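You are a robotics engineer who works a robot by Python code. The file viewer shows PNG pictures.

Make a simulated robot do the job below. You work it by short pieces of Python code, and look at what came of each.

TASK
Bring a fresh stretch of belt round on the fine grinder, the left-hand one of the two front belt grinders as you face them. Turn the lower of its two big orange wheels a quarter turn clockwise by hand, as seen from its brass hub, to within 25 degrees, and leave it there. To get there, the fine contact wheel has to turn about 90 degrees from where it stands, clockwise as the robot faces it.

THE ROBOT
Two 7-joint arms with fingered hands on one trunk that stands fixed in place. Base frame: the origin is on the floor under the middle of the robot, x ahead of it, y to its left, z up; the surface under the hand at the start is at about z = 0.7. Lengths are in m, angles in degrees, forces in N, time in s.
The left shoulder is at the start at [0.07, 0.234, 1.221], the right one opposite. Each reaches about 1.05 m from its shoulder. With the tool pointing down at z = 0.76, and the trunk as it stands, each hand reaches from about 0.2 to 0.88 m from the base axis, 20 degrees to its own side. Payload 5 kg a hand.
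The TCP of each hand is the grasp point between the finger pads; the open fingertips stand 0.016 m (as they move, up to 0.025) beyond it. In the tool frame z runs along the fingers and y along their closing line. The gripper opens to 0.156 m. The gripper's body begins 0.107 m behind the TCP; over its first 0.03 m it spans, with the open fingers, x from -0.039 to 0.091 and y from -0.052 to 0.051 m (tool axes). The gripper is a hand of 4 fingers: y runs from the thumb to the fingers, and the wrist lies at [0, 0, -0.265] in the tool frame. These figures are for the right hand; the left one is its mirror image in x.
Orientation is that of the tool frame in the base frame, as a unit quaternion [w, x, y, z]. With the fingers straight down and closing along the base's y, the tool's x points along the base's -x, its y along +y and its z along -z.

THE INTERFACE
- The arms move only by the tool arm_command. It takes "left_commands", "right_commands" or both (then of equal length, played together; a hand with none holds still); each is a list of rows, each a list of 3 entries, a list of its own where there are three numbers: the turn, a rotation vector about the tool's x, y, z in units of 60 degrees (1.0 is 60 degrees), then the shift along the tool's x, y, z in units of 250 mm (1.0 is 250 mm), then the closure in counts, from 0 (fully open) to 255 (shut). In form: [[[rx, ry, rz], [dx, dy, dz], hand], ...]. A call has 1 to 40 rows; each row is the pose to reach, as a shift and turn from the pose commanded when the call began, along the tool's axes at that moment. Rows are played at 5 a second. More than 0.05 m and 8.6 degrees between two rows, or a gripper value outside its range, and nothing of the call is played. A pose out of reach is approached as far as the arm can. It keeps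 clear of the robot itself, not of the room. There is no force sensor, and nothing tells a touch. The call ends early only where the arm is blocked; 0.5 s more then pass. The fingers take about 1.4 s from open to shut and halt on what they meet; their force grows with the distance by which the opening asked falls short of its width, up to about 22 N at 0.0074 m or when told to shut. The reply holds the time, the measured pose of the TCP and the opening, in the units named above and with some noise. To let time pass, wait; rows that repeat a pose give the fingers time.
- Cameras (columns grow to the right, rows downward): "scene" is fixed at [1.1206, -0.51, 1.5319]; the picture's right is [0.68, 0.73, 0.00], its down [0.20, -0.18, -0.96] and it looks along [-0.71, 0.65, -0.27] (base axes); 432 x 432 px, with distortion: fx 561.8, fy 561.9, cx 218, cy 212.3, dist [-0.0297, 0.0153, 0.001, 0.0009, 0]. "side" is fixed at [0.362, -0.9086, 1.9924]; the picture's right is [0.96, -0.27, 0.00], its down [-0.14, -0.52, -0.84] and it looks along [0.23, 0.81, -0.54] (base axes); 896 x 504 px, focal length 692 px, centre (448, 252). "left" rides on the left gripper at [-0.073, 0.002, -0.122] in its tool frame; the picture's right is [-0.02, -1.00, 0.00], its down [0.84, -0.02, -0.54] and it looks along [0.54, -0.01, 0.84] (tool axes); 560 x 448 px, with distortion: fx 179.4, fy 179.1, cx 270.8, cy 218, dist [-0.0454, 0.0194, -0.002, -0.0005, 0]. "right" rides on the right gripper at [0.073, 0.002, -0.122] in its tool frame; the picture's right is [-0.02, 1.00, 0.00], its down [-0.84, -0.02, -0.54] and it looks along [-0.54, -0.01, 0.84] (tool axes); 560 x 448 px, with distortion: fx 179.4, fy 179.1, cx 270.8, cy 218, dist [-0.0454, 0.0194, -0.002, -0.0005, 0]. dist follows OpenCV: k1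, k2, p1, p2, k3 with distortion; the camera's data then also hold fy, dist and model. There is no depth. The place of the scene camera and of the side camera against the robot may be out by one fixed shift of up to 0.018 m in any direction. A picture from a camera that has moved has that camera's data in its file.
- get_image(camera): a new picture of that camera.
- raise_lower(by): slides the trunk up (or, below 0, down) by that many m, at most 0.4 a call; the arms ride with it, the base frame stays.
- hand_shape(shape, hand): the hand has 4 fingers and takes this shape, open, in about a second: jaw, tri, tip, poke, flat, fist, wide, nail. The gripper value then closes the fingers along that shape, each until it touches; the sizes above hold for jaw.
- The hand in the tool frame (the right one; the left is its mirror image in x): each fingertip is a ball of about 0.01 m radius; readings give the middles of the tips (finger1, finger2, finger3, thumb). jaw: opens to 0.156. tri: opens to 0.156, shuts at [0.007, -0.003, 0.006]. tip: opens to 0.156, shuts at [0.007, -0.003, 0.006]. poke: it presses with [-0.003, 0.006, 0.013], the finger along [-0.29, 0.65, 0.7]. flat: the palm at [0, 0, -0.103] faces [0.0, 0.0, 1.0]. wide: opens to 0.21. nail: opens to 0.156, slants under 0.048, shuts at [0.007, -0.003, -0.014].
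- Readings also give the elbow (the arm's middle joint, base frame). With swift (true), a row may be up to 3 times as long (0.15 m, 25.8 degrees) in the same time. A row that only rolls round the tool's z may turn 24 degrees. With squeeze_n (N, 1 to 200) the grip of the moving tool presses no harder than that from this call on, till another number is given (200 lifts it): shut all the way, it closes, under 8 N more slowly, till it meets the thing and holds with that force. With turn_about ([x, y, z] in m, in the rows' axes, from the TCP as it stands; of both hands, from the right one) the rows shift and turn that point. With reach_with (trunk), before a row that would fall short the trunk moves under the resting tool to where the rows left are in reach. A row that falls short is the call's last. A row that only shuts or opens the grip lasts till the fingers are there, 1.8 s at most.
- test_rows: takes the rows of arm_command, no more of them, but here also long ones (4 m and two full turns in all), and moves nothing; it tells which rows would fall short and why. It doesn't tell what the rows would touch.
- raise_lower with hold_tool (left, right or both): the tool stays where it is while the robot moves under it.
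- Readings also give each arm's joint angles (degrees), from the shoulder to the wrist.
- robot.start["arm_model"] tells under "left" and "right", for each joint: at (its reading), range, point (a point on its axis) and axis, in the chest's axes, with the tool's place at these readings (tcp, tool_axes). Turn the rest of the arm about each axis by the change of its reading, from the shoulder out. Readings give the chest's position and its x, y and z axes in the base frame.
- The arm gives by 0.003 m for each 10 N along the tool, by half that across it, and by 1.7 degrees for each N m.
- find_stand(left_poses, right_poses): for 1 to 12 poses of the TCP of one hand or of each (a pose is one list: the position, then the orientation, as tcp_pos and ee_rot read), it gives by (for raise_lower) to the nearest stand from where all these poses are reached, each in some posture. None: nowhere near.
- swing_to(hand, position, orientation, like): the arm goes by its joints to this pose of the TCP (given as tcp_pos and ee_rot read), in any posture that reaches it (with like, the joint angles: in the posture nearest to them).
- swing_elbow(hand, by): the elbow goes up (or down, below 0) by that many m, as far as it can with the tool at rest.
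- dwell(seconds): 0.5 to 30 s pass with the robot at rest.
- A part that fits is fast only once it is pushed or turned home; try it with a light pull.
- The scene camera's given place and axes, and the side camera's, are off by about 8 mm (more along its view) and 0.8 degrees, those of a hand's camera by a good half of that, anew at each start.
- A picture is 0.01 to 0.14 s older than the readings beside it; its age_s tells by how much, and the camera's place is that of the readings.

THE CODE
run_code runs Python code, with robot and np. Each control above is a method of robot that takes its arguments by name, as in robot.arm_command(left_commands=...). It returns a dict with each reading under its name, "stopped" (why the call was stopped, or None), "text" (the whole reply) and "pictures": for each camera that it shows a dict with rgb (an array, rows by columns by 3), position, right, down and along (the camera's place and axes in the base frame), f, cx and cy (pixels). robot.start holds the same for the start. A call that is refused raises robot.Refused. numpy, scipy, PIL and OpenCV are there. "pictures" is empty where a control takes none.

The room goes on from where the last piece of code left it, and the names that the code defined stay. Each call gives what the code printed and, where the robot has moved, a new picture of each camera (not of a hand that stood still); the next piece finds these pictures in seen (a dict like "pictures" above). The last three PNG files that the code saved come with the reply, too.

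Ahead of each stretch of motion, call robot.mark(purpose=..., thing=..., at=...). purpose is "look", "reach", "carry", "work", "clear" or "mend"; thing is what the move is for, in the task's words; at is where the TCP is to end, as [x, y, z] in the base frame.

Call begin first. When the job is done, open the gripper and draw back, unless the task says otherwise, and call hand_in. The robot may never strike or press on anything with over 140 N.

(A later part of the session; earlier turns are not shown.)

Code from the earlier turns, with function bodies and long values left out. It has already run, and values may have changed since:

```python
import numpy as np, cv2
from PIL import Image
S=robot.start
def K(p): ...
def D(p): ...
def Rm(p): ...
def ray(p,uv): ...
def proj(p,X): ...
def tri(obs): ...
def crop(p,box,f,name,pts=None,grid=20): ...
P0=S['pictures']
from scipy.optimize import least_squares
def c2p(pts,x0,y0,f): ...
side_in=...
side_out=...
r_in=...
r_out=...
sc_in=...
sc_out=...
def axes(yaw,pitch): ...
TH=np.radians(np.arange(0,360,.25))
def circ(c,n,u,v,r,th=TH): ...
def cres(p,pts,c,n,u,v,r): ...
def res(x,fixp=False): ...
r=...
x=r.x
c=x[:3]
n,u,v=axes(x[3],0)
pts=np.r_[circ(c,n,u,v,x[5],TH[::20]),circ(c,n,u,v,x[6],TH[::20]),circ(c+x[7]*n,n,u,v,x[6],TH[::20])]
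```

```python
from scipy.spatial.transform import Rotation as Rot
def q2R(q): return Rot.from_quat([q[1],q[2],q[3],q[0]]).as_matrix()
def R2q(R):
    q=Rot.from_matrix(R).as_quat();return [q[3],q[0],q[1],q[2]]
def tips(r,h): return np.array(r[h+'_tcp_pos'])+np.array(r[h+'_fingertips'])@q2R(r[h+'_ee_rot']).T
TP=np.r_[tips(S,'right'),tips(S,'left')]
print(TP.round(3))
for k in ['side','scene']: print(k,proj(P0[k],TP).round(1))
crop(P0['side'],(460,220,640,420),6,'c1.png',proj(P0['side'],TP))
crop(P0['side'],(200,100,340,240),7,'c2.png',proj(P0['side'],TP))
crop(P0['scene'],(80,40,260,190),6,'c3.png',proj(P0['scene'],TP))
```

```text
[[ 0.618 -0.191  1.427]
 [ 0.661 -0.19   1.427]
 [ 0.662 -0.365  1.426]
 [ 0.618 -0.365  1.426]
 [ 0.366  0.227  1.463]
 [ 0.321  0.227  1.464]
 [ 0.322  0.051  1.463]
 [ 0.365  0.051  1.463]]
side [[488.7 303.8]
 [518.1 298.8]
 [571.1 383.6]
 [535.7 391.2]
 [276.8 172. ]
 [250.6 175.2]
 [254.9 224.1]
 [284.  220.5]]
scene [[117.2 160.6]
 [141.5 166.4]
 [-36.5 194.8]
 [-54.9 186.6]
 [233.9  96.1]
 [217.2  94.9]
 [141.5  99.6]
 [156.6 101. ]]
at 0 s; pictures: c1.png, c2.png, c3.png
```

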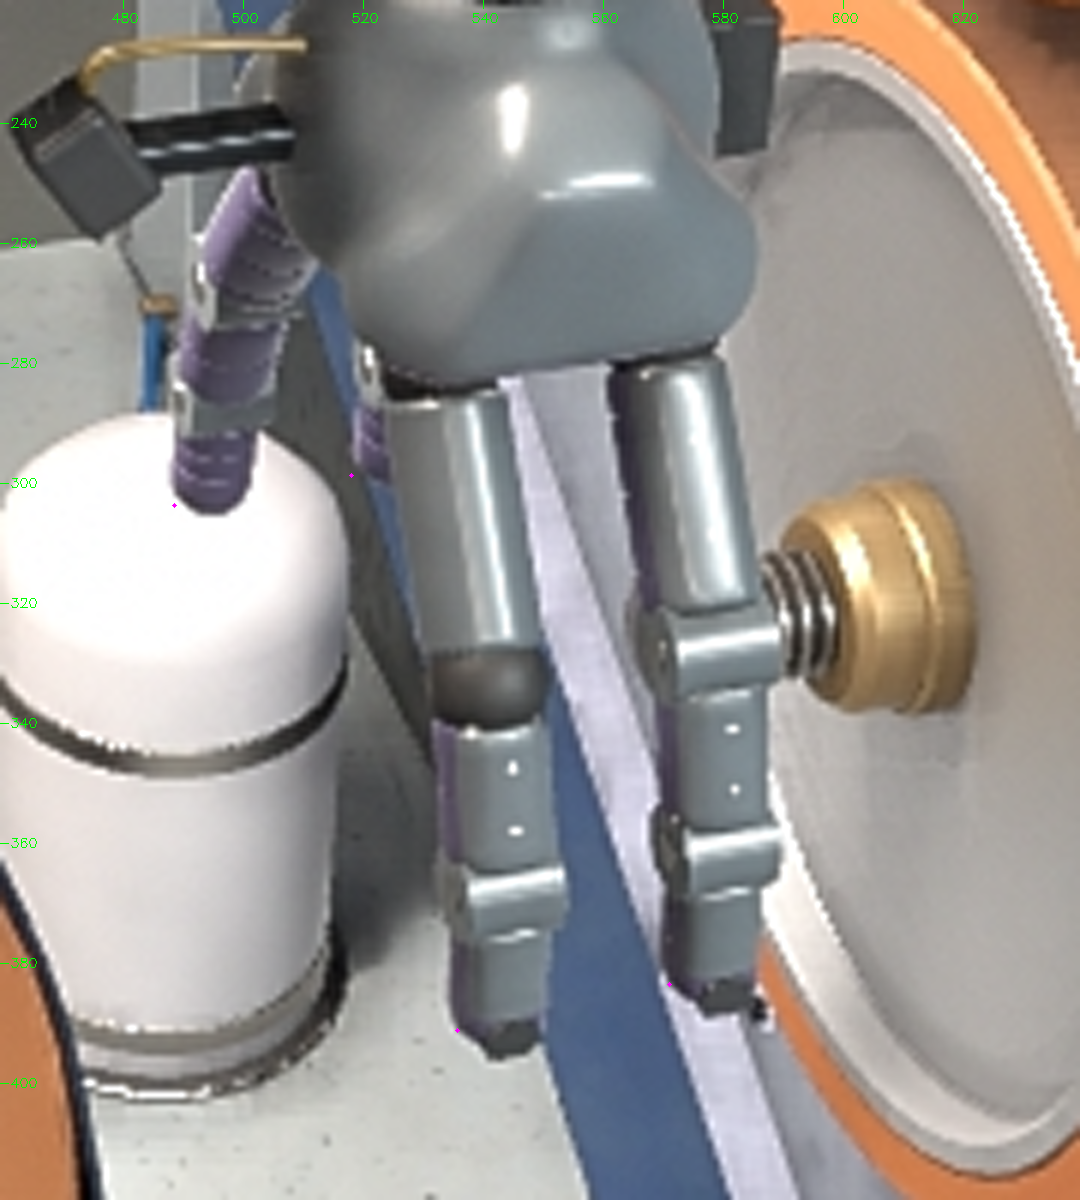

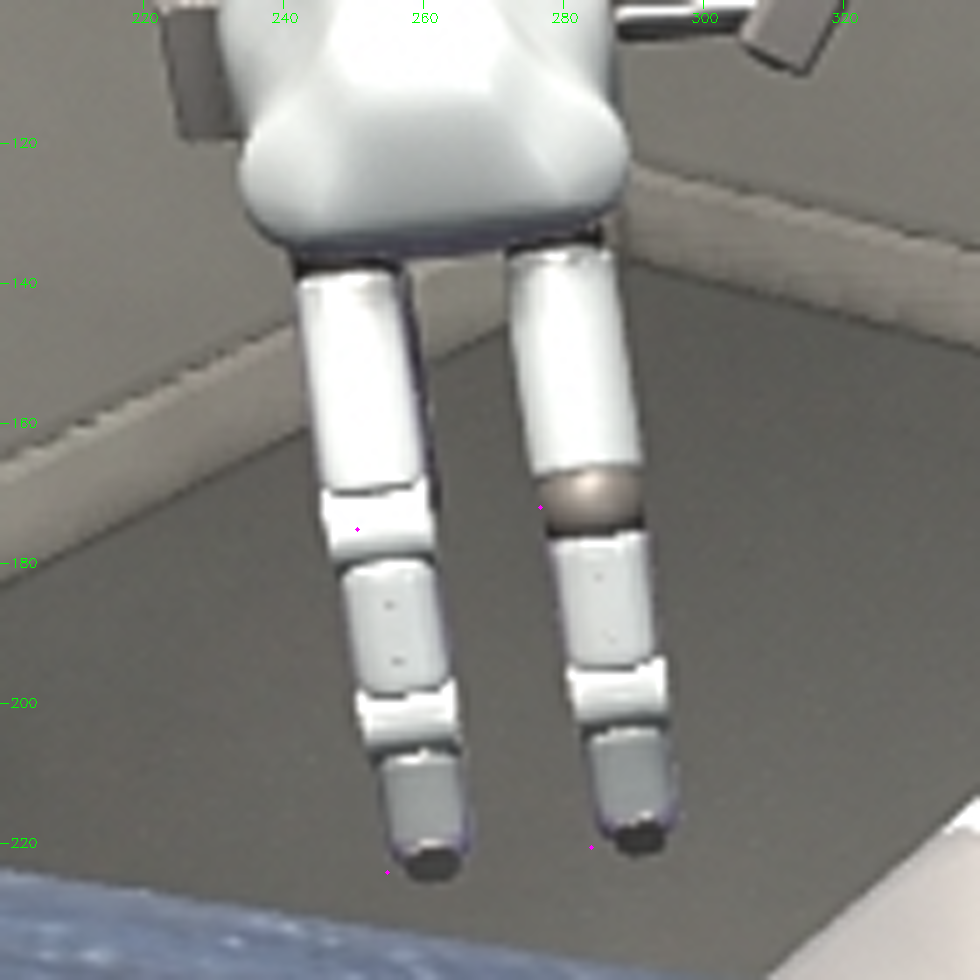

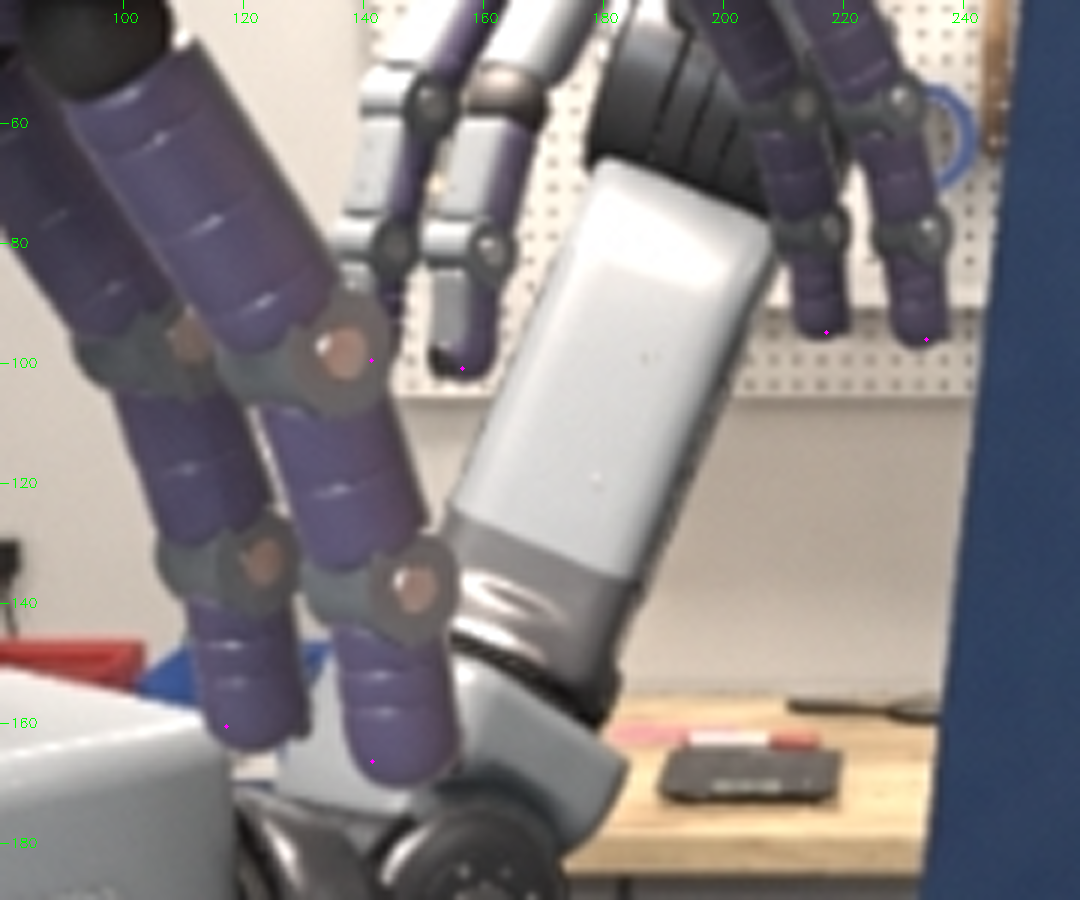

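```python
def adj(p,d):
    q=dict(p);R=Rm(p);U,_,Vt=np.linalg.svd(R);R=U@Vt
    R2=Rot.from_rotvec(d[3:6]).as_matrix()@R
    q['position']=np.array(p['position'])+R.T@d[:3];q['right'],q['down'],q['along']=R2;return q
obs_t={'side':[(0,(494.8,298.7)),(2,(578.2,380.3)),(3,(542.3,387.5)),(6,(260.5,218.8)),(7,(290.1,215.2))],
'scene':[(0,(121.2,155.7)),(1,(146.5,161.2)),(4,(232.5,92.5)),(5,(216,91.2)),(7,(156.7,97.3))],
'right':[(0,(396,183)),(1,(378.7,231.5)),(3,(152.2,191.3)),(2,(171.8,238))]}
print(proj(P0['right'],TP[:4]))
side_back=c2p([(440,135),(480,190),(515,255)],540,190,4)
r_back=c2p([(190,890),(270,980),(370,1060),(480,1125),(600,1178)],260,160,6)
sc_front=c2p([(1100,458),(1040,475),(980,507),(920,555),(880,600)],0,0,3)
def res(x):
    c=x[:3];n,u,v=axes(x[3],0);ri,ro,w=x[4:7]
    cams={k:adj(P0[k],x[7+6*i:13+6*i]) for i,k in enumerate(['side','scene','right'])}
    out=[cres(cams['side'],side_in,c,n,u,v,ri),cres(cams['side'],side_out,c,n,u,v,ro),cres(cams['right'],r_in,c,n,u,v,ri),cres(cams['right'],r_out,c,n,u,v,ro),
      0.7*np.array(cres(cams['scene'],sc_in,c+w*n,n,u,v,ri)),0.7*np.array(cres(cams['scene'],sc_out,c+w*n,n,u,v,ro)),
      cres(cams['side'],side_back,c+w*n,n,u,v,ro),cres(cams['right'],r_back,c+w*n,n,u,v,ro),0.7*np.array(cres(cams['scene'],sc_front,c,n,u,v,ro))]
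    for k,l in obs_t.items():
        for i,uv in l: out.append((proj(cams[k],TP[i])[0]-uv)*(0.5 if k=='right' else 0.7))
    out+= [x[7:10]/0.012*.7,x[10:13]/0.014*.7,x[13:16]/0.012*.7,x[16:19]/0.014*.7,x[19:22]/0.003*.7,x[22:25]/0.007*.7]
    return np.concatenate(out)
x0=np.r_[0.87,-0.07,1.255,0,0.165,0.187,0.055,np.zeros(18)]
r=least_squares(res,x0,diff_step=None,x_scale=0.01,jac='3-point');x=r.x
np.set_printoptions(suppress=True,linewidth=150)
print(x.round(4),np.degrees(x[3]),np.std(r.fun));print(r.fun.round(1))
print(np.sqrt(np.diag(np.linalg.inv(r.jac.T@r.jac)))[:7]*0.7)
c=x[:3];n,u,v=axes(x[3],0);ri,ro,w=x[4:7]
CAL={k:x[7+6*i:13+6*i] for i,k in enumerate(['side','scene','right'])}
C0={k:adj(P0[k],CAL[k]) for k in CAL}
pts=np.r_[circ(c,n,u,v,ri,TH[::20]),circ(c,n,u,v,ro,TH[::20]),circ(c+w*n,n,u,v,ro,TH[::20])]
crop(P0['side'],(540,190,720,504),4,'c1.png',proj(C0['side'],pts))
crop(P0['right'],(260,160,440,380),6,'c2.png',proj(C0['right'],pts))
crop(P0['scene'],(0,0,432,432),3,'c3.png',proj(C0['scene'],pts))
```

```text
[[383.08198328 182.77453474]
 [368.62927766 228.0209221 ]
 [174.88086969 232.9376609 ]
 [157.08846051 187.18289985]]
[ 0.8497 -0.0913  1.2684 -0.0213  0.1574  0.179   0.0486 -0.0011 -0.0002  0.0067  0.0077  0.008   0.0028 -0.0094  0.0043 -0.002   0.0026 -0.0098
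 -0.0013 -0.0033 -0.0025  0.0084 -0.0025 -0.0013 -0.012 ] -1.2192482391787678 0.5607932652621417
[-0.3  0.3  0.7  0.6  0.4  0.4  0.4  0.6  0.5  0.3  0.  -0.2 -0.3  0.3  0.4  0.5 -0.6 -1.  -0.6 -0.7 -0.6 -0.4 -0.1 -0.9 -0.   0.7 -0.4 -0.3 -0.6
 -0.8 -0.6 -0.4  0.2  1.1  0.8 -0.4 -1.2 -1.2 -0.7 -0.6 -0.2  0.1  0.1 -0.1  0.3 -0.6 -0.9 -0.4  0.4  1.4  1.4  0.  -0.1  0.1  0.6  0.6  0.7  0.6
  0.4  0.3  1.3  0.2  0.6  0.3 -0.2 -0.3 -0.5 -0.5  0.  -0.2 -0.3 -0.2  0.6  0.3 -0.5 -1.  -0.6 -0.4  0.9  1.4  0.8 -0.7 -0.1  0.4 -0.5 -0.1  0.3
  0.5  0.2 -0.2  0.   0.4  0.5 -0.1  0.3  0.3  0.1 -0.3  0.2 -0.1 -0.1 -0.4 -0.4 -0.3 -0.4 -0.3 -0.8 -0.2  0.5 -0.   0.3  0.1 -0.  -0.2 -1.   0.
 -0.5 -0.4  0.8 -0.4  0.8  0.2 -0.1 -0.   0.4  0.4  0.4  0.1 -0.5  0.2 -0.1  0.1 -0.5 -0.1 -0.8 -0.6  2.  -0.2 -0.1 -1.2]
[0.00177509 0.00126245 0.00182413 0.00429094 0.00086897 0.00096153 0.00062638]
at 0 s; pictures: c1.png, c2.png, c3.png
```

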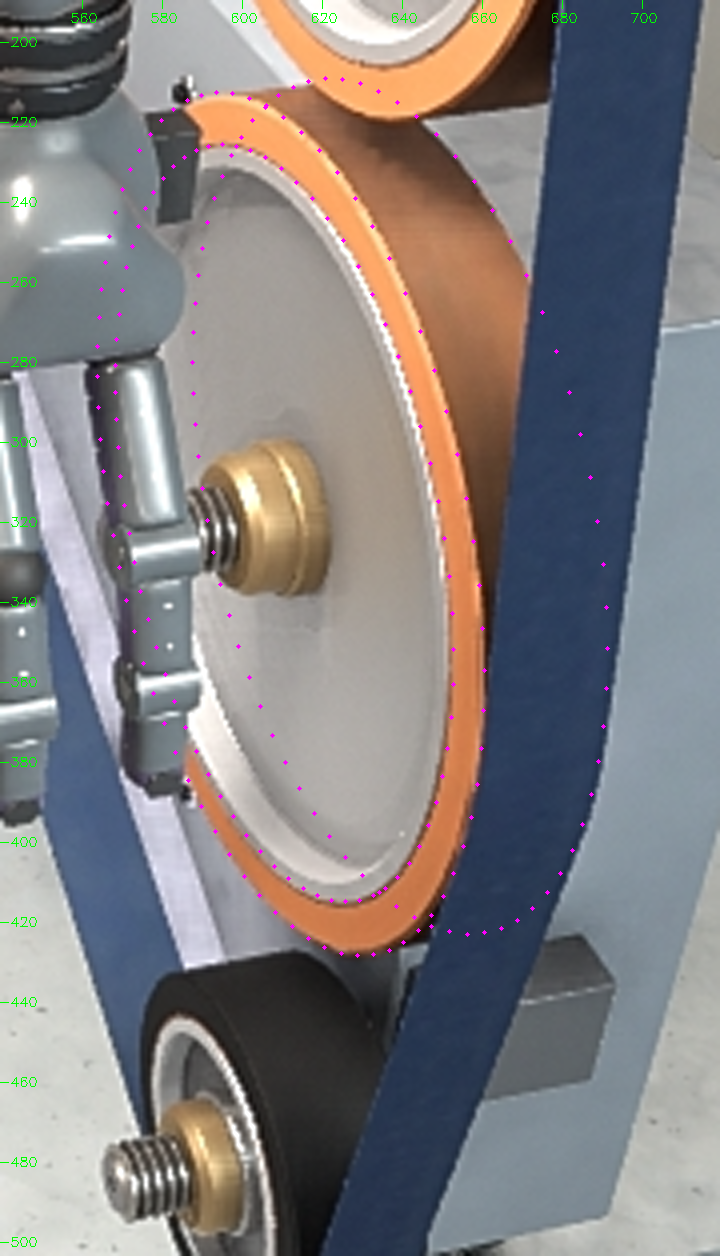

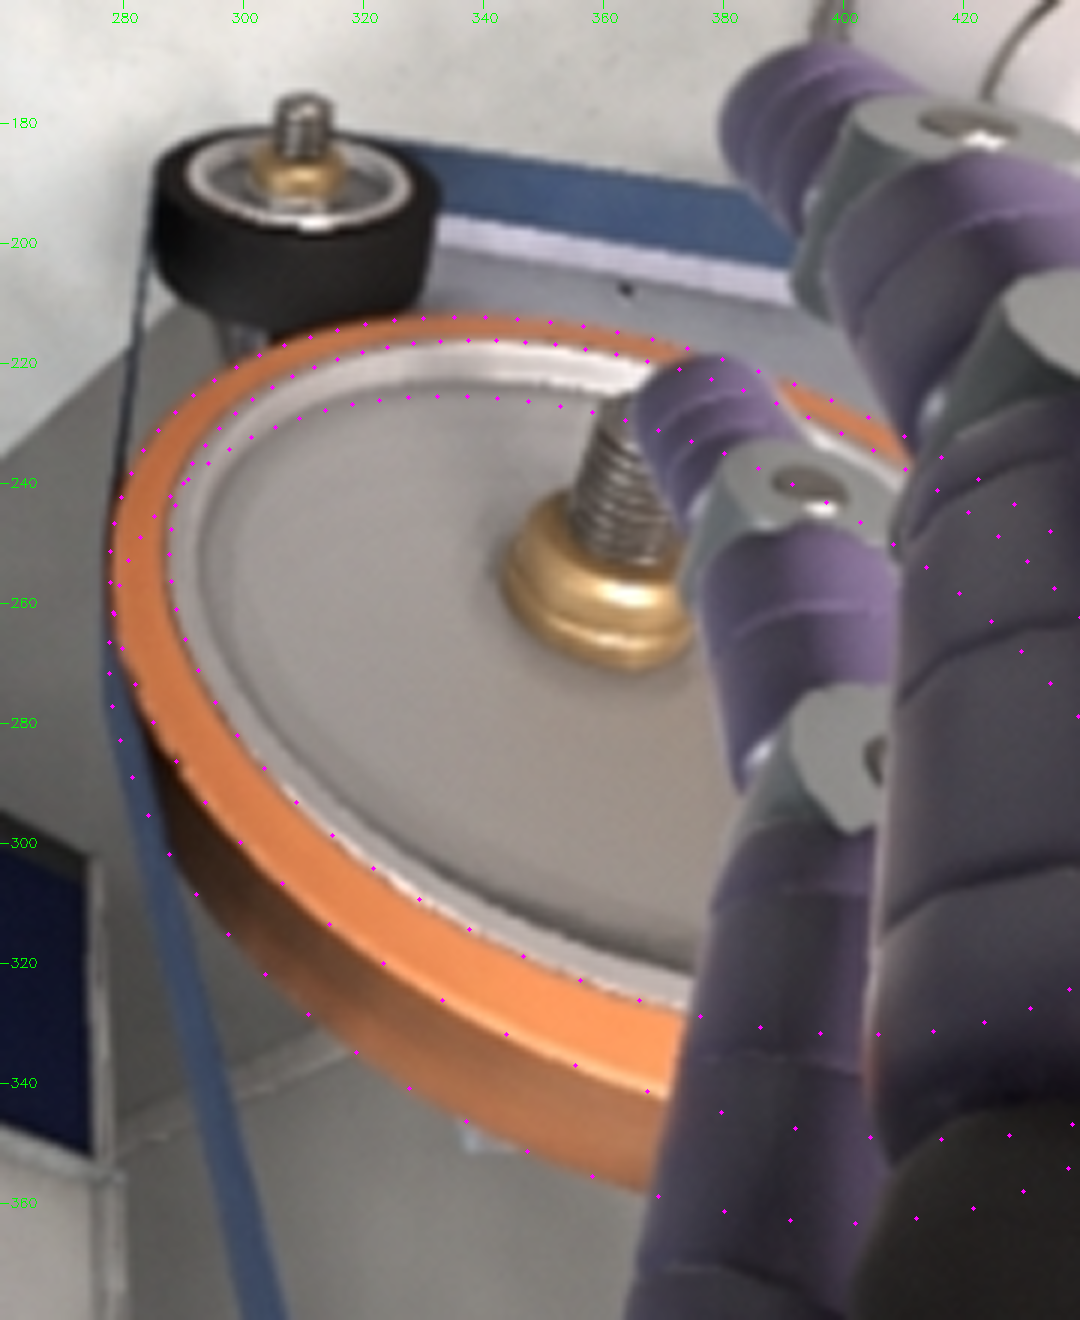

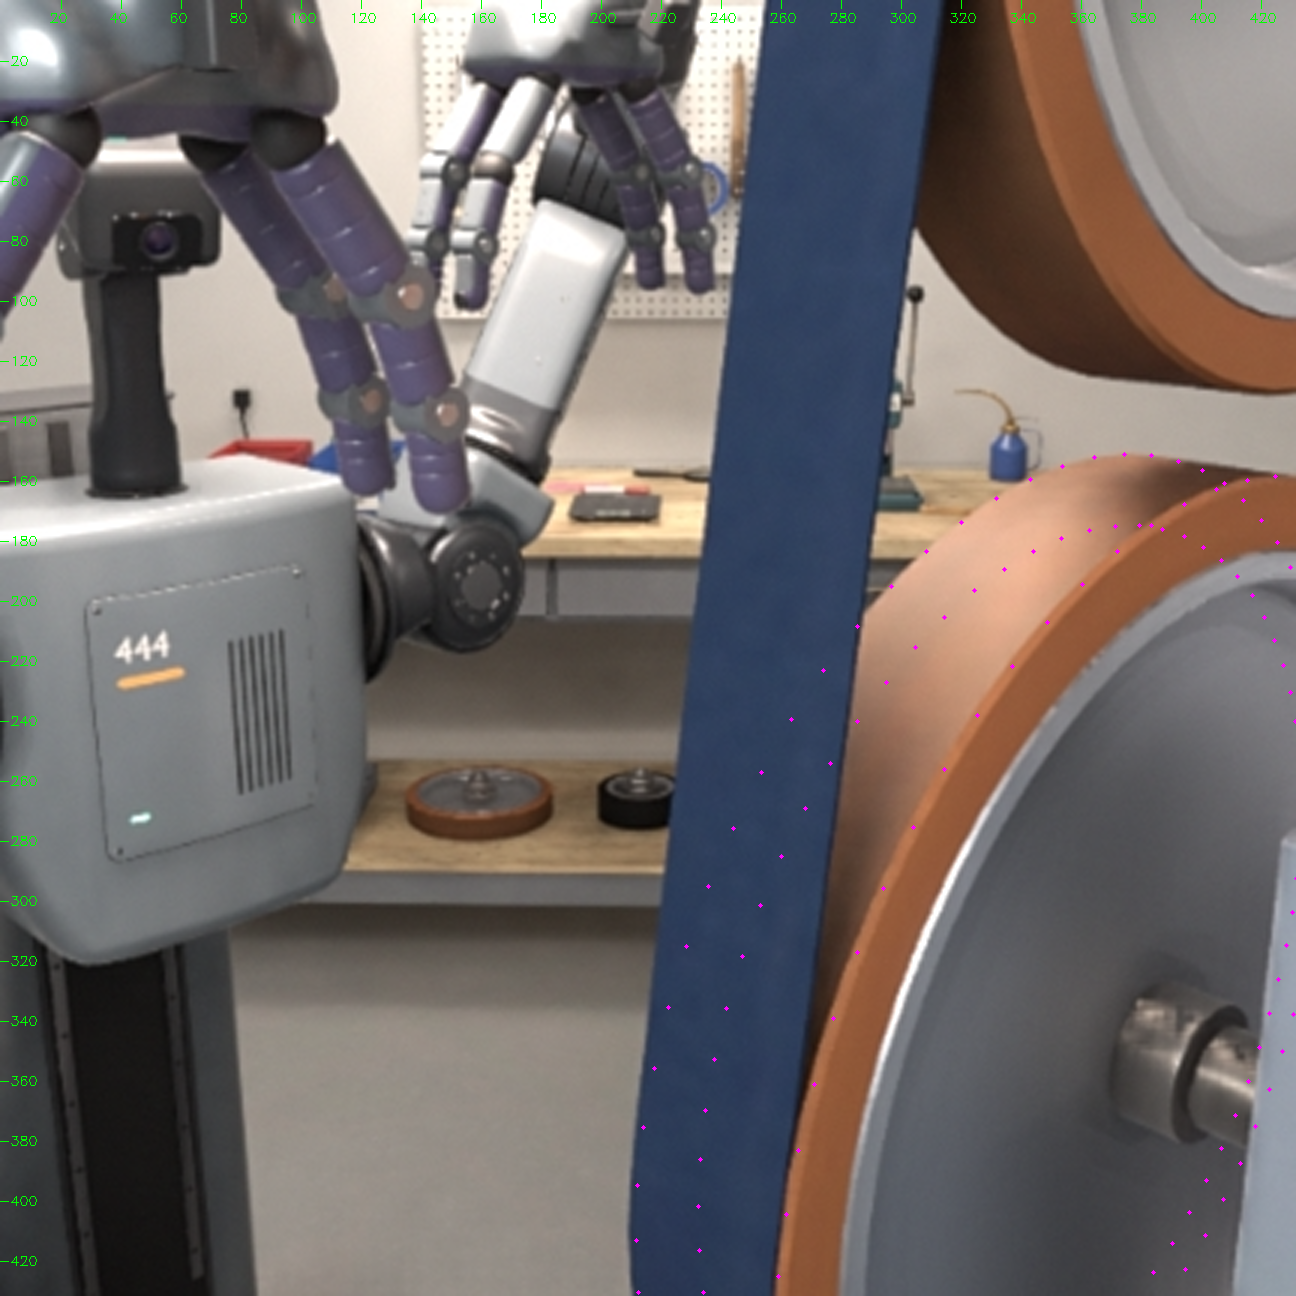

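```python
C0['left']=P0['left']
print('other grinder black wheel shaft end',tri([(C0['left'],(464,121)),(C0['right'],(180,11))]))
print('cross mark',tri([(C0['left'],(356,91)),(C0['right'],(287,68))]))
print('black hub',tri([(C0['side'],(571,484)),(C0['right'],(310,178))]))
print('bolt',tri([(C0['side'],(585.5,388)),(C0['right'],(363.7,207.8))]))
def onx(p,uv,X):
    o,d=ray(p,uv);return o+d*(X-o[0])/d[0]
for uv in [(462,73),(606,117),(545,385),(490,180),(545,330),(510,175)]: print(uv,onx(C0['side'],uv,0.85).round(3))
for uv in [(333,184),(390,191),(500,202),(555,211)]: print(uv,onx(C0['right'],uv,0.85).round(3))
pts=np.r_[circ(c+0.015*n,n,u,v,0.033,TH[::40]),circ(c-0.015*n,n,u,v,0.030,TH[::40]),circ(c-0.06*n,n,u,v,0.014,TH[::60])]
crop(P0['side'],(570,285,640,355),14,'c1.png',proj(C0['side'],pts),grid=10)
crop(P0['right'],(330,210,400,280),14,'c2.png',proj(C0['right'],pts),grid=10)
crop(P0['scene'],(350,305,432,395),11,'c3.png',None,grid=10)
```

```text
other grinder black wheel shaft end (array([ 0.38705467, -0.46994615,  0.96504649]), [np.float64(0.00011242508789742244), np.float64(0.00011242508789758993)])
cross mark (array([ 0.46440482, -0.2074002 ,  0.71655312]), [np.float64(0.005950639446279953), np.float64(0.005950639446279923)])
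black hub (array([ 0.80148017, -0.13981557,  0.92593083]), [np.float64(0.0003630068774949929), np.float64(0.0003630068774948647)])
bolt (array([0.93745959, 0.0926113 , 0.91958809]), [np.float64(0.00012402496481712824), np.float64(0.00012402496481699467)])
(462, 73) [0.85  0.783 1.408]
(606, 117) [ 0.85  -0.005  1.592]
(545, 385) [0.85  0.113 0.932]
(490, 180) [0.85  0.53  1.224]
(545, 330) [0.85  0.139 1.064]
(510, 175) [0.85  0.394 1.303]
(333, 184) [ 0.85  -0.032  0.871]
(390, 191) [0.85  0.154 0.953]
(500, 202) [0.85  0.436 1.062]
(555, 211) [0.85  0.501 1.124]
at 0 s; pictures: c1.png, c2.png, c3.png
```

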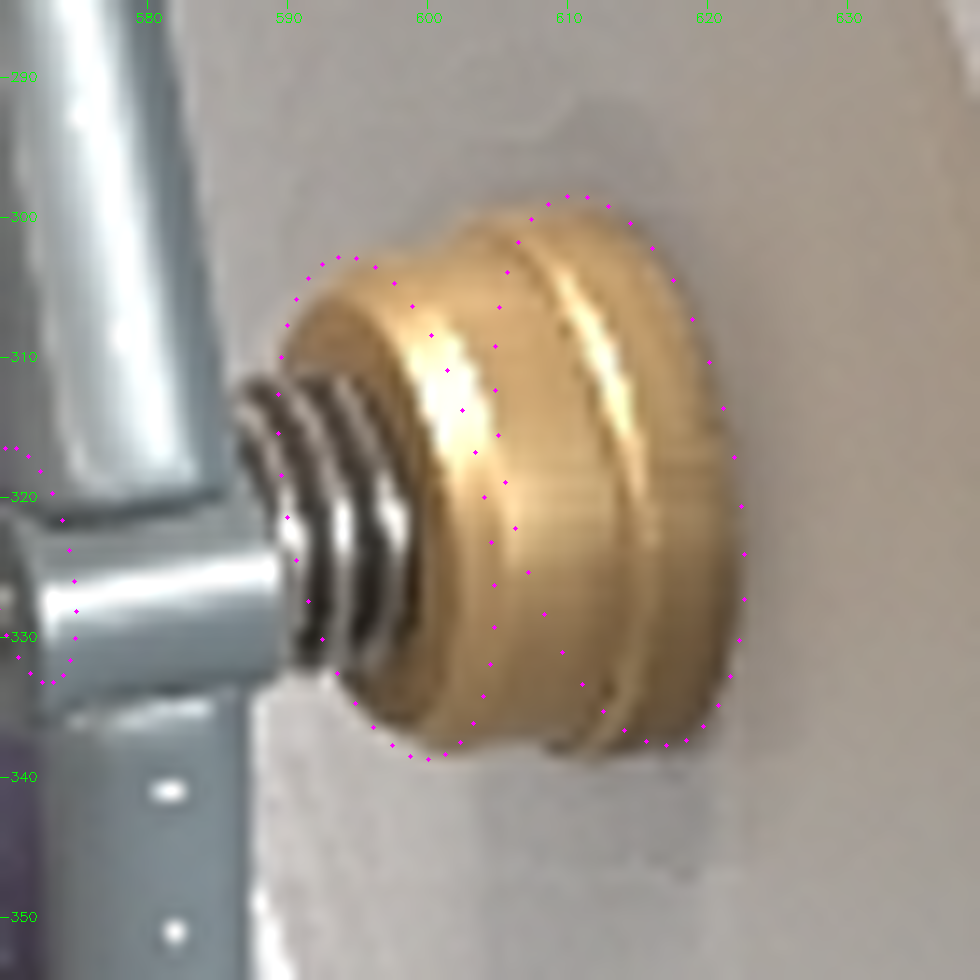

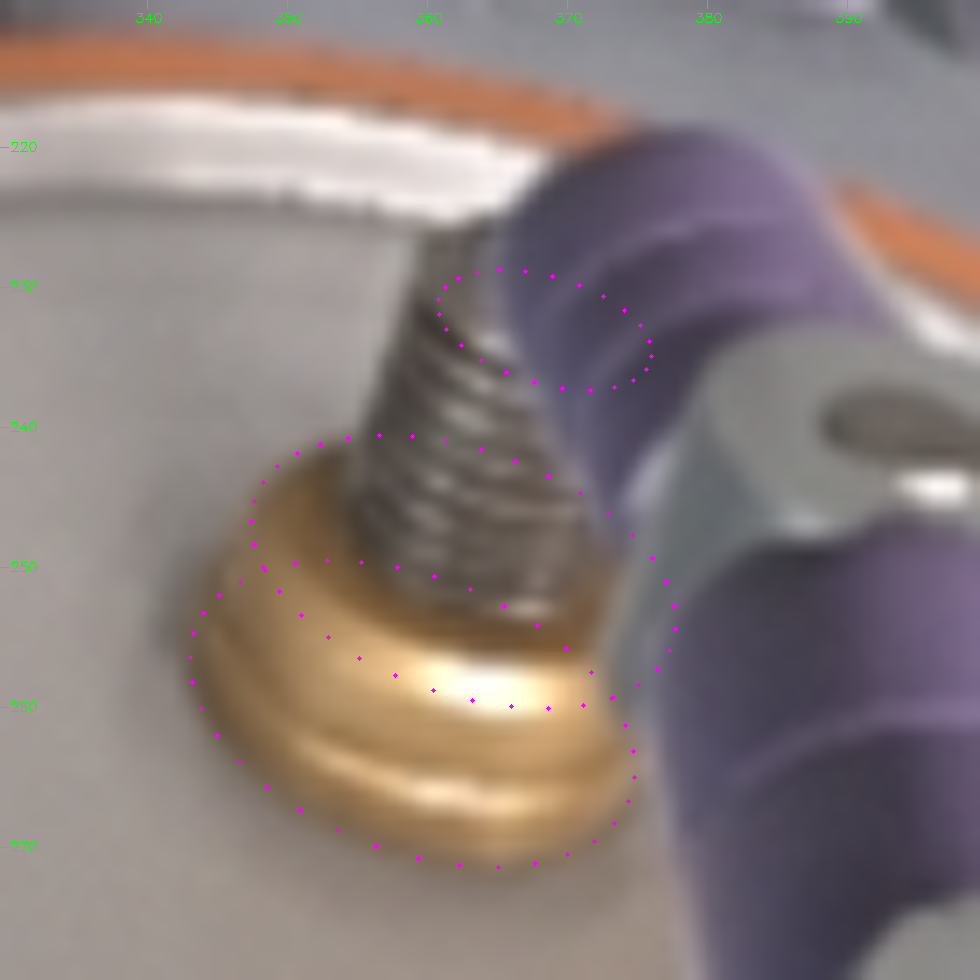

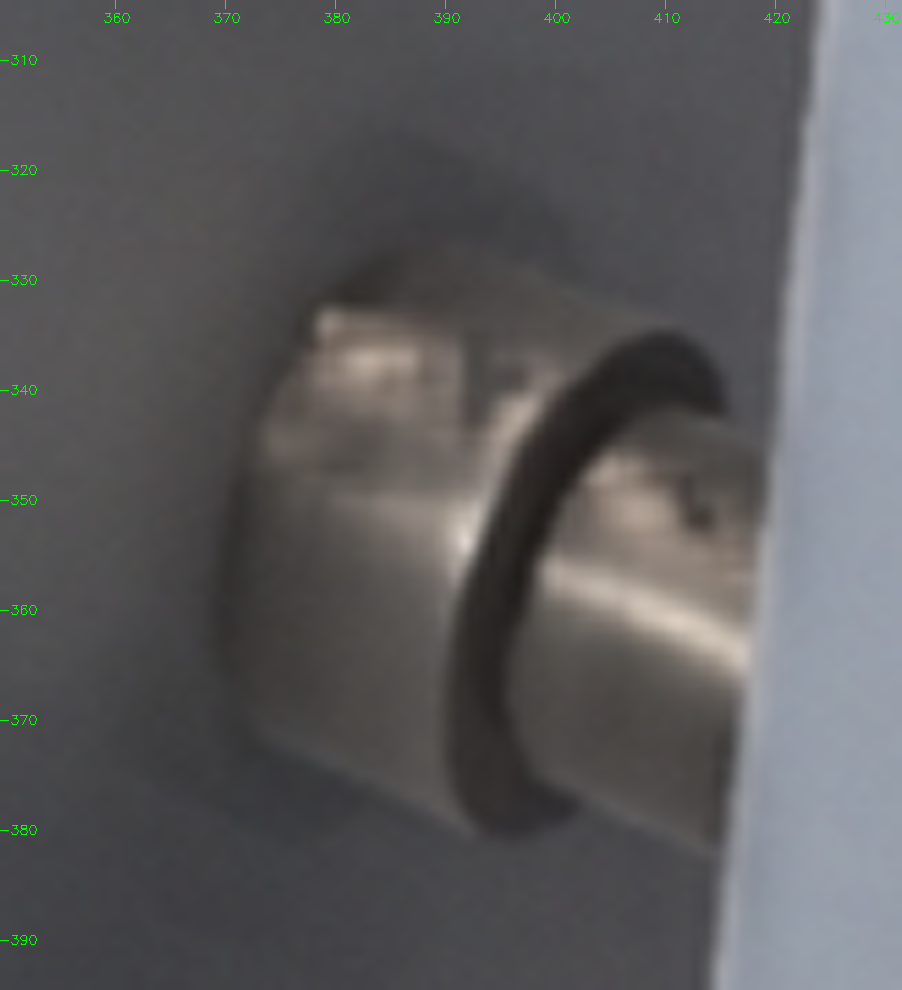

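```python
def grab(k):
    r=robot.get_image(camera=k);return r['pictures'][k],r
def avg(k,N=16):
    ims=[];ps=[]
    for i in range(N):
        p,r=grab(k);ims.append(p['rgb'].astype(np.float32));ps.append(p)
    q=dict(ps[-1]);q['avg']=np.mean(ims,0);q['rgb']=q['avg'].clip(0,255).astype(np.uint8);q['sd']=np.std(ims,0).mean()
    for a in ['position','right','down','along']: q[a]=np.mean([p[a] for p in ps],0)
    return q
A0={k:avg(k) for k in ['scene','side','right']}
print({k:A0[k]['sd'] for k in A0}, grab('side')[1].get('time_s'))
def hp(a,s1=0.7,s2=5,g=18):
    y=a.mean(2) if a.ndim==3 else a
    return (128+g*(cv2.GaussianBlur(y,(0,0),s1)-cv2.GaussianBlur(y,(0,0),s2))).clip(0,255).astype(np.uint8)
def hpc(p,box,f,name,**kw):
    q=dict(p);q['rgb']=np.repeat(hp(p['avg'],**kw)[...,None],3,2);crop(q,box,f,name)
hpc(A0['scene'],(200,100,432,432),4,'c1.png',g=30,s2=4)
hpc(A0['side'],(540,190,720,450),5,'c2.png',g=25,s2=3)
hpc(A0['right'],(260,190,440,380),6,'c3.png',g=25,s2=3)
```

```text
{'scene': np.float32(0.7924475), 'side': np.float32(0.7823357), 'right': np.float32(5.2983165)} None
at 0 s; pictures: c1.png, c2.png, c3.png
```

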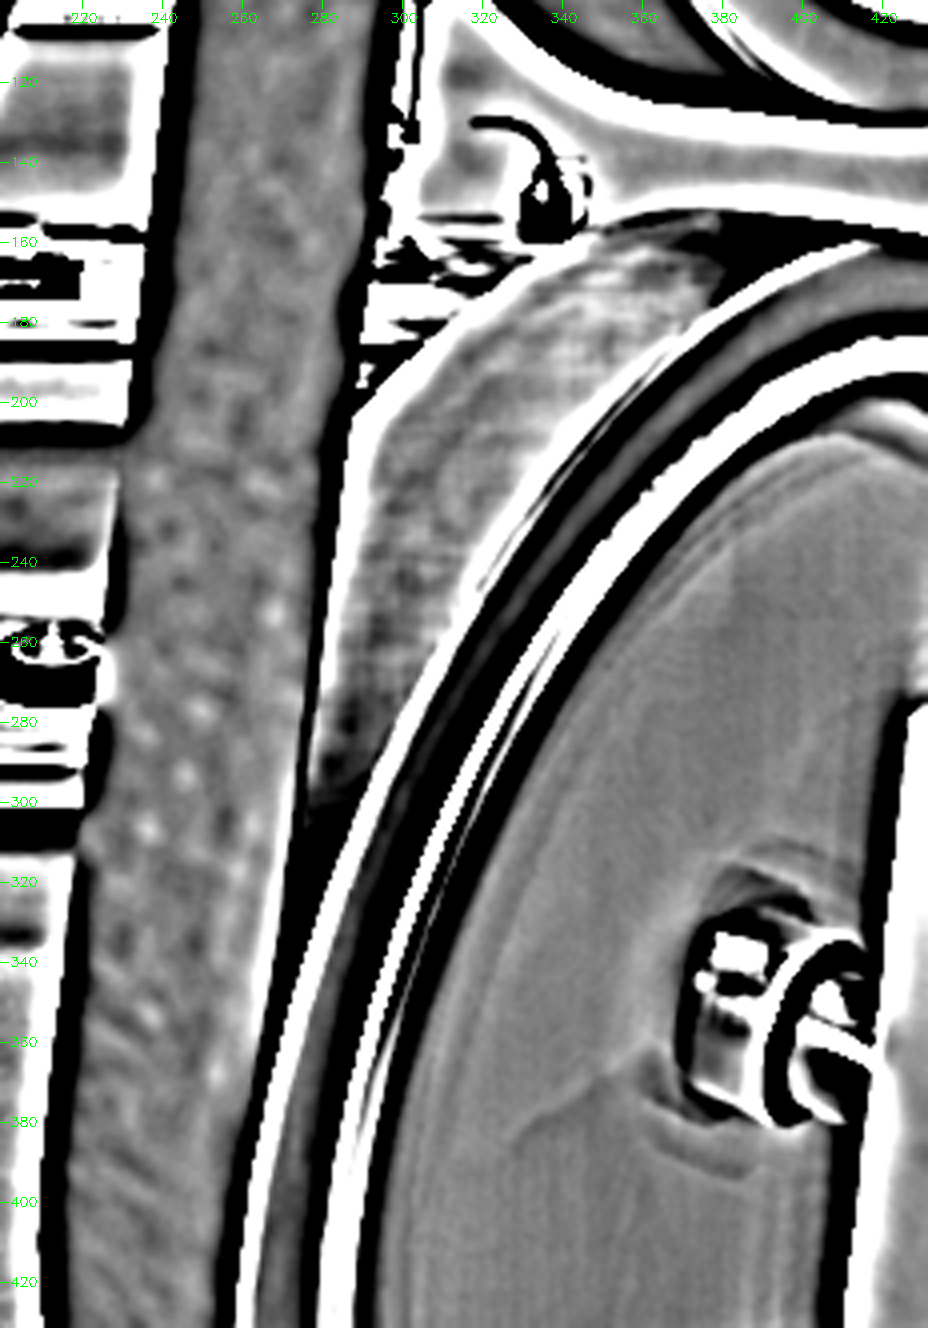

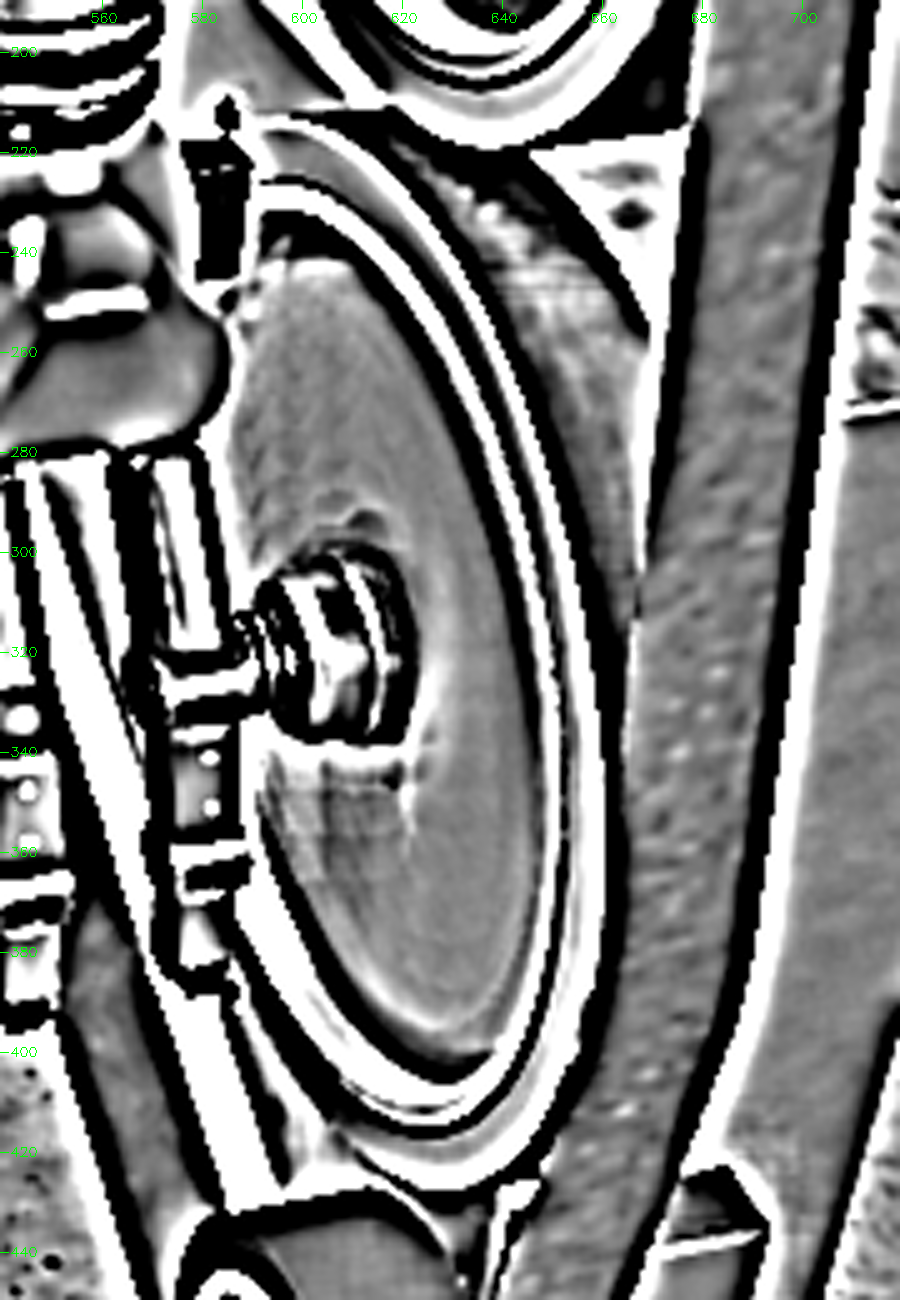

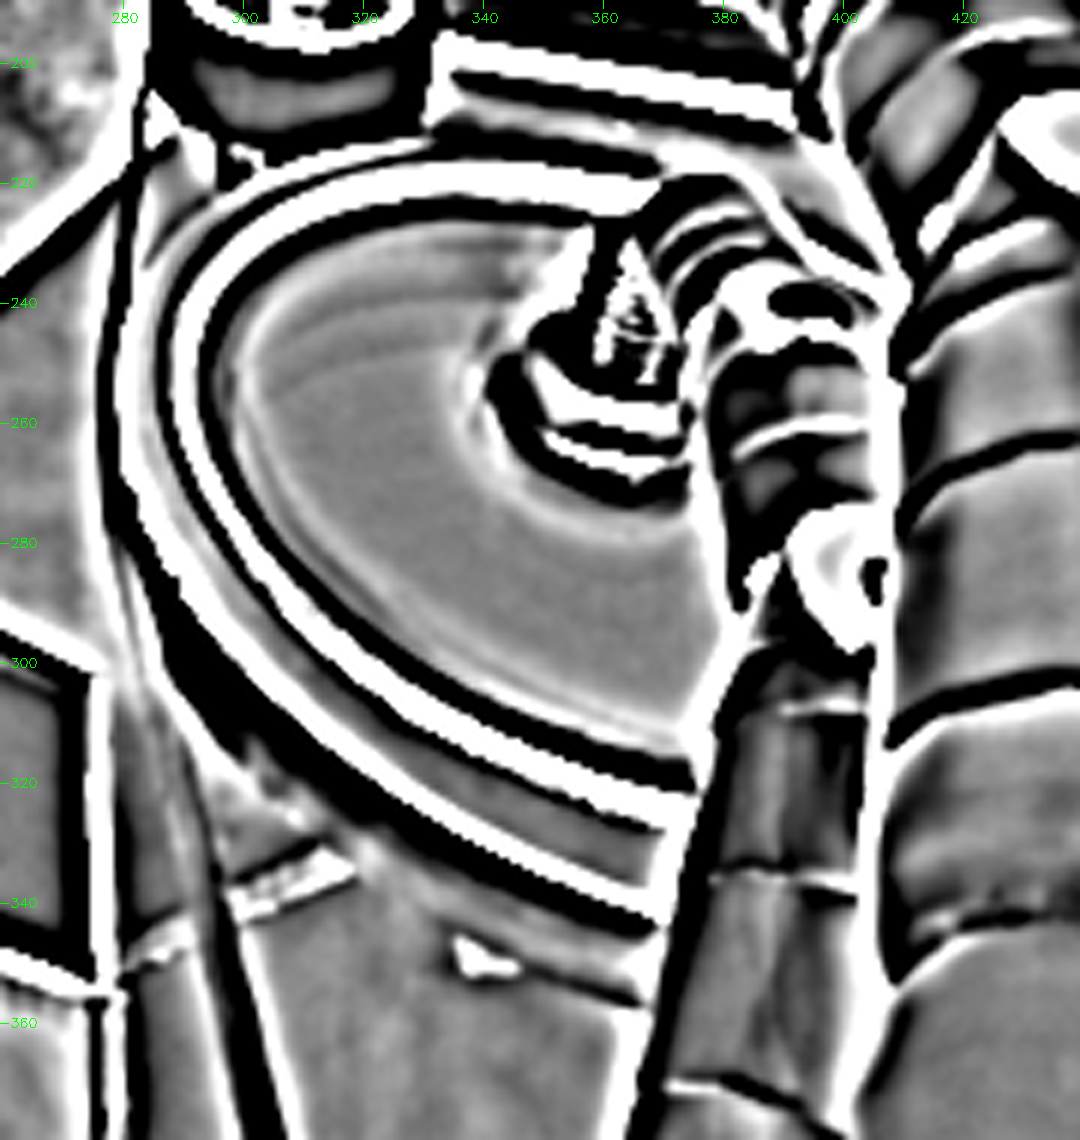

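```python
from scipy.spatial.transform import Slerp
AM=S['arm_model']
def fk(h,q,chest=np.array([0,0.0006,1.2211])):
    m=AM[h];R=np.eye(3);t=np.zeros(3);pts=[]
    for i in range(7):
        p=np.array(m['point'][i]);a=np.array(m['axis'][i]);pts.append(R@p+t+chest)
        Ri=Rot.from_rotvec(a/np.linalg.norm(a)*np.radians(q[i]-m['at'][i])).as_matrix()
        t=t+R@(p-Ri@p);R=R@Ri
    return R@np.array(m['tcp'])+t+chest,R@np.array(m['tool_axes']).T,np.array(pts)
def ik(h,p,R,q0):
    lo,hi=np.array(AM[h]['range']).T
    def f(q):
        a,B,_=fk(h,q);return np.r_[(a-p)*1000,Rot.from_matrix(B@R.T).as_rotvec()*300,(q-q0)*0.02,(q-(lo+hi)/2)/(hi-lo)*0.3]
    r=least_squares(f,np.clip(q0,lo+.01,hi-.01),bounds=(lo,hi));return r.x,np.linalg.norm(r.fun[:6])
def Rgrip(phi):
    # z along the wheel axis, phi=0: tool x down (left camera on top); phi>0 clockwise from the robot
    z=n;y=u;x=np.cross(y,z)
    return np.c_[x,y,z]@Rot.from_euler('z',phi,degrees=True).as_matrix()
def rows_from(p0,R0,poses):
    return [[list(Rot.from_matrix(R0.T@R).as_rotvec()/np.radians(60)),list(R0.T@(p-p0)/0.25),int(round(g))] for p,R,g in poses]
pL=np.array(S['left_tcp_pos']);RL=q2R(S['left_ee_rot'])
def approach(phi,N=22,g1=85):
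    pre=c-0.105*n
    ctrl=[pL,pL+np.array([0.13,-0.03,-0.10]),pre-0.14*n+np.array([0,0.02,0]),pre]
    sl=Slerp([0,1],Rot.from_matrix([RL,Rgrip(phi)]));out=[]
    for i in range(1,N+1):
        t=i/N;s=0.5*t+0.5*(3*t*t-2*t**3)
        p=(1-s)**3*ctrl[0]+3*(1-s)**2*s*ctrl[1]+3*(1-s)*s*s*ctrl[2]+s**3*ctrl[3]
        out.append((p,sl(s).as_matrix(),g1*s))
    return out
for phi in (-45,0):
    ps=approach(phi);ps2=ps+[(c-0.06*n,Rgrip(phi),85),(c-0.012*n,Rgrip(phi),85)]+[(c-0.012*n,Rgrip(phi+a),85) for a in range(15,91,15)]
    q=np.array(S['left_joint angles'])
    print('phi',phi)
    for i,(p,R,g) in enumerate(ps2):
        q,e=ik('left',p,R,q)
        if i%3==0 or i>21: print(i,p.round(3),q.round(0),round(e,1),fk('left',q)[2][3].round(2))
    print(robot.test_rows(left_commands=rows_from(pL,RL,ps2))['text'])
print('bottle top',tri([(C0['side'],(488,303)),(C0['right'],(474,171))]))
```

```text
phi -45
0 [0.354 0.136 1.462] [  3. 146.  42.  90. -25. 112. -52.] 0.0 [0.08 0.41 1.53]
3 [0.396 0.12  1.429] [  4. 143.  41.  96. -29.  98. -47.] 0.0 [0.08 0.43 1.52]
6 [0.453 0.086 1.388] [  4. 142.  40. 105. -36.  79. -39.] 0.0 [0.07 0.43 1.51]
9 [0.518 0.039 1.345] [  4. 147.  38. 113. -45.  56. -25.] 0.0 [0.08 0.41 1.53]
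12 [ 0.586 -0.011  1.308] [-16. 147.  55. 114. -81.  52.  11.] 0.0 [0.17 0.4  1.51]
15 [ 0.65  -0.053  1.283] [ -55.  147.   86.  113. -125.   74.   30.] 0.0 [0.33 0.4  1.4 ]
18 [ 0.706 -0.079  1.271] [ -66.  147.   88.  114. -148.   73.   38.] 31.7 [0.36 0.4  1.35]
21 [ 0.745 -0.089  1.268] [ -66.  147.   84.  113. -158.   70.   46.] 58.2 [0.36 0.4  1.34]
22 [ 0.79  -0.09   1.268] [ -66.  147.   82.  108. -159.   64.   46.] 69.8 [0.36 0.4  1.34]
23 [ 0.838 -0.091  1.268] [ -66.  147.   80.  102. -159.   57.   45.] 86.0 [0.36 0.4  1.34]
24 [ 0.838 -0.091  1.268] [ -66.  147.   80.  102. -159.   57.   30.] 86.0 [0.36 0.4  1.34]
25 [ 0.838 -0.091  1.268] [ -66.  147.   80.  102. -159.   57.   15.] 86.0 [0.36 0.4  1.34]
26 [ 0.838 -0.091  1.268] [ -66.  147.   80.  102. -159.   57.    0.] 86.0 [0.36 0.4  1.34]
27 [ 0.838 -0.091  1.268] [ -66.  147.   80.  102. -159.   57.  -15.] 86.0 [0.36 0.4  1.34]
28 [ 0.838 -0.091  1.268] [ -66.  147.   80.  102. -159.   57.  -30.] 86.0 [0.36 0.4  1.34]
29 [ 0.838 -0.091  1.268] [ -66.  147.   80.  102. -159.   57.  -45.] 86.0 [0.36 0.4  1.34]
left hand would fall short: row 17, 18, 19, 20, 21, 22, 23, 24, 25, 26, 27, 28, 29, 30 (row 17: joint 1, 2 at its end (1 is at the shoulder); short by 0.013 m and 2.0 degrees; another posture of the arm reaches the last pose; with reach_with the robot looks for a place from which the rows are in reach)
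left fingertips at the last pose, as now bent (base frame): [[0.844, -0.044, 1.346], [0.845, -0.013, 1.315], [0.842, -0.137, 1.19], [0.842, -0.169, 1.221]]
phi 0
0 [0.354 0.136 1.462] [  2. 147.  43.  90. -26. 112. -53.] 0.0 [0.08 0.41 1.53]
3 [0.396 0.12  1.429] [  3. 146.  43.  95. -32. 100. -52.] 0.0 [0.08 0.41 1.52]
6 [0.453 0.086 1.388] [  3. 146.  43. 103. -39.  84. -47.] 0.0 [0.08 0.41 1.53]
9 [0.518 0.039 1.345] [ -7. 147.  51. 108. -58.  70. -33.] 0.0 [0.13 0.4  1.53]
12 [ 0.586 -0.011  1.308] [-34. 147.  74. 110. -94.  75. -13.] 0.0 [0.25 0.4  1.48]
15 [ 0.65  -0.053  1.283] [ -66.  147.   97.  114. -131.   84.  -11.] 18.7 [0.35 0.4  1.35]
18 [ 0.706 -0.079  1.271] [ -66.  147.   89.  114. -147.   75.   -4.] 41.9 [0.36 0.4  1.35]
21 [ 0.745 -0.089  1.268] [ -66.  147.   84.  113. -158.   70.    1.] 58.3 [0.36 0.4  1.34]
22 [ 0.79  -0.09   1.268] [ -66.  147.   82.  108. -159.   64.    1.] 69.9 [0.36 0.4  1.34]
23 [ 0.838 -0.091  1.268] [ -66.  147.   80.  102. -159.   57.    0.] 86.0 [0.36 0.4  1.34]
24 [ 0.838 -0.091  1.268] [ -66.  147.   80.  102. -159.   57.  -15.] 86.0 [0.36 0.4  1.34]
25 [ 0.838 -0.091  1.268] [ -66.  147.   80.  102. -159.   57.  -30.] 86.0 [0.36 0.4  1.34]
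26 [ 0.838 -0.091  1.268] [ -66.  147.   80.  102. -159.   57.  -45.] 86.0 [0.36 0.4  1.34]
27 [ 0.838 -0.091  1.268] [ -66.  147.   80.  102. -159.   57.  -60.] 86.0 [0.36 0.4  1.34]
28 [ 0.838 -0.091  1.268] [ -66.  147.   80.  102. -159.   57.  -75.] 86.0 [0.36 0.4  1.34]
29 [ 0.838 -0.091  1.268] [ -66.  147.   80.  102. -159.   57.  -90.] 86.0 [0.36 0.4  1.34]
left hand would fall short: row 15, 16, 17, 18, 19, 20, 21, 22, 23, 24, 25, 26, 27, 28, 29, 30 (row 15: joint 2 at its end (1 is at the shoulder); short by 0.028 m and 5.0 degrees; another posture of the arm reaches the last pose; with reach_with the robot looks for a place from which the rows are in reach)
left fingertips at the last pose, as now bent (base frame): [[0.843, -0.113, 1.356], [0.844, -0.069, 1.356], [0.844, -0.069, 1.18], [0.843, -0.113, 1.18]]
bottle top (array([0.72411688, 0.18566978, 1.13892661]), [np.float64(0.016319789205166364), np.float64(0.01631978920516618)])
at 0 s; pictures: scene, side
```

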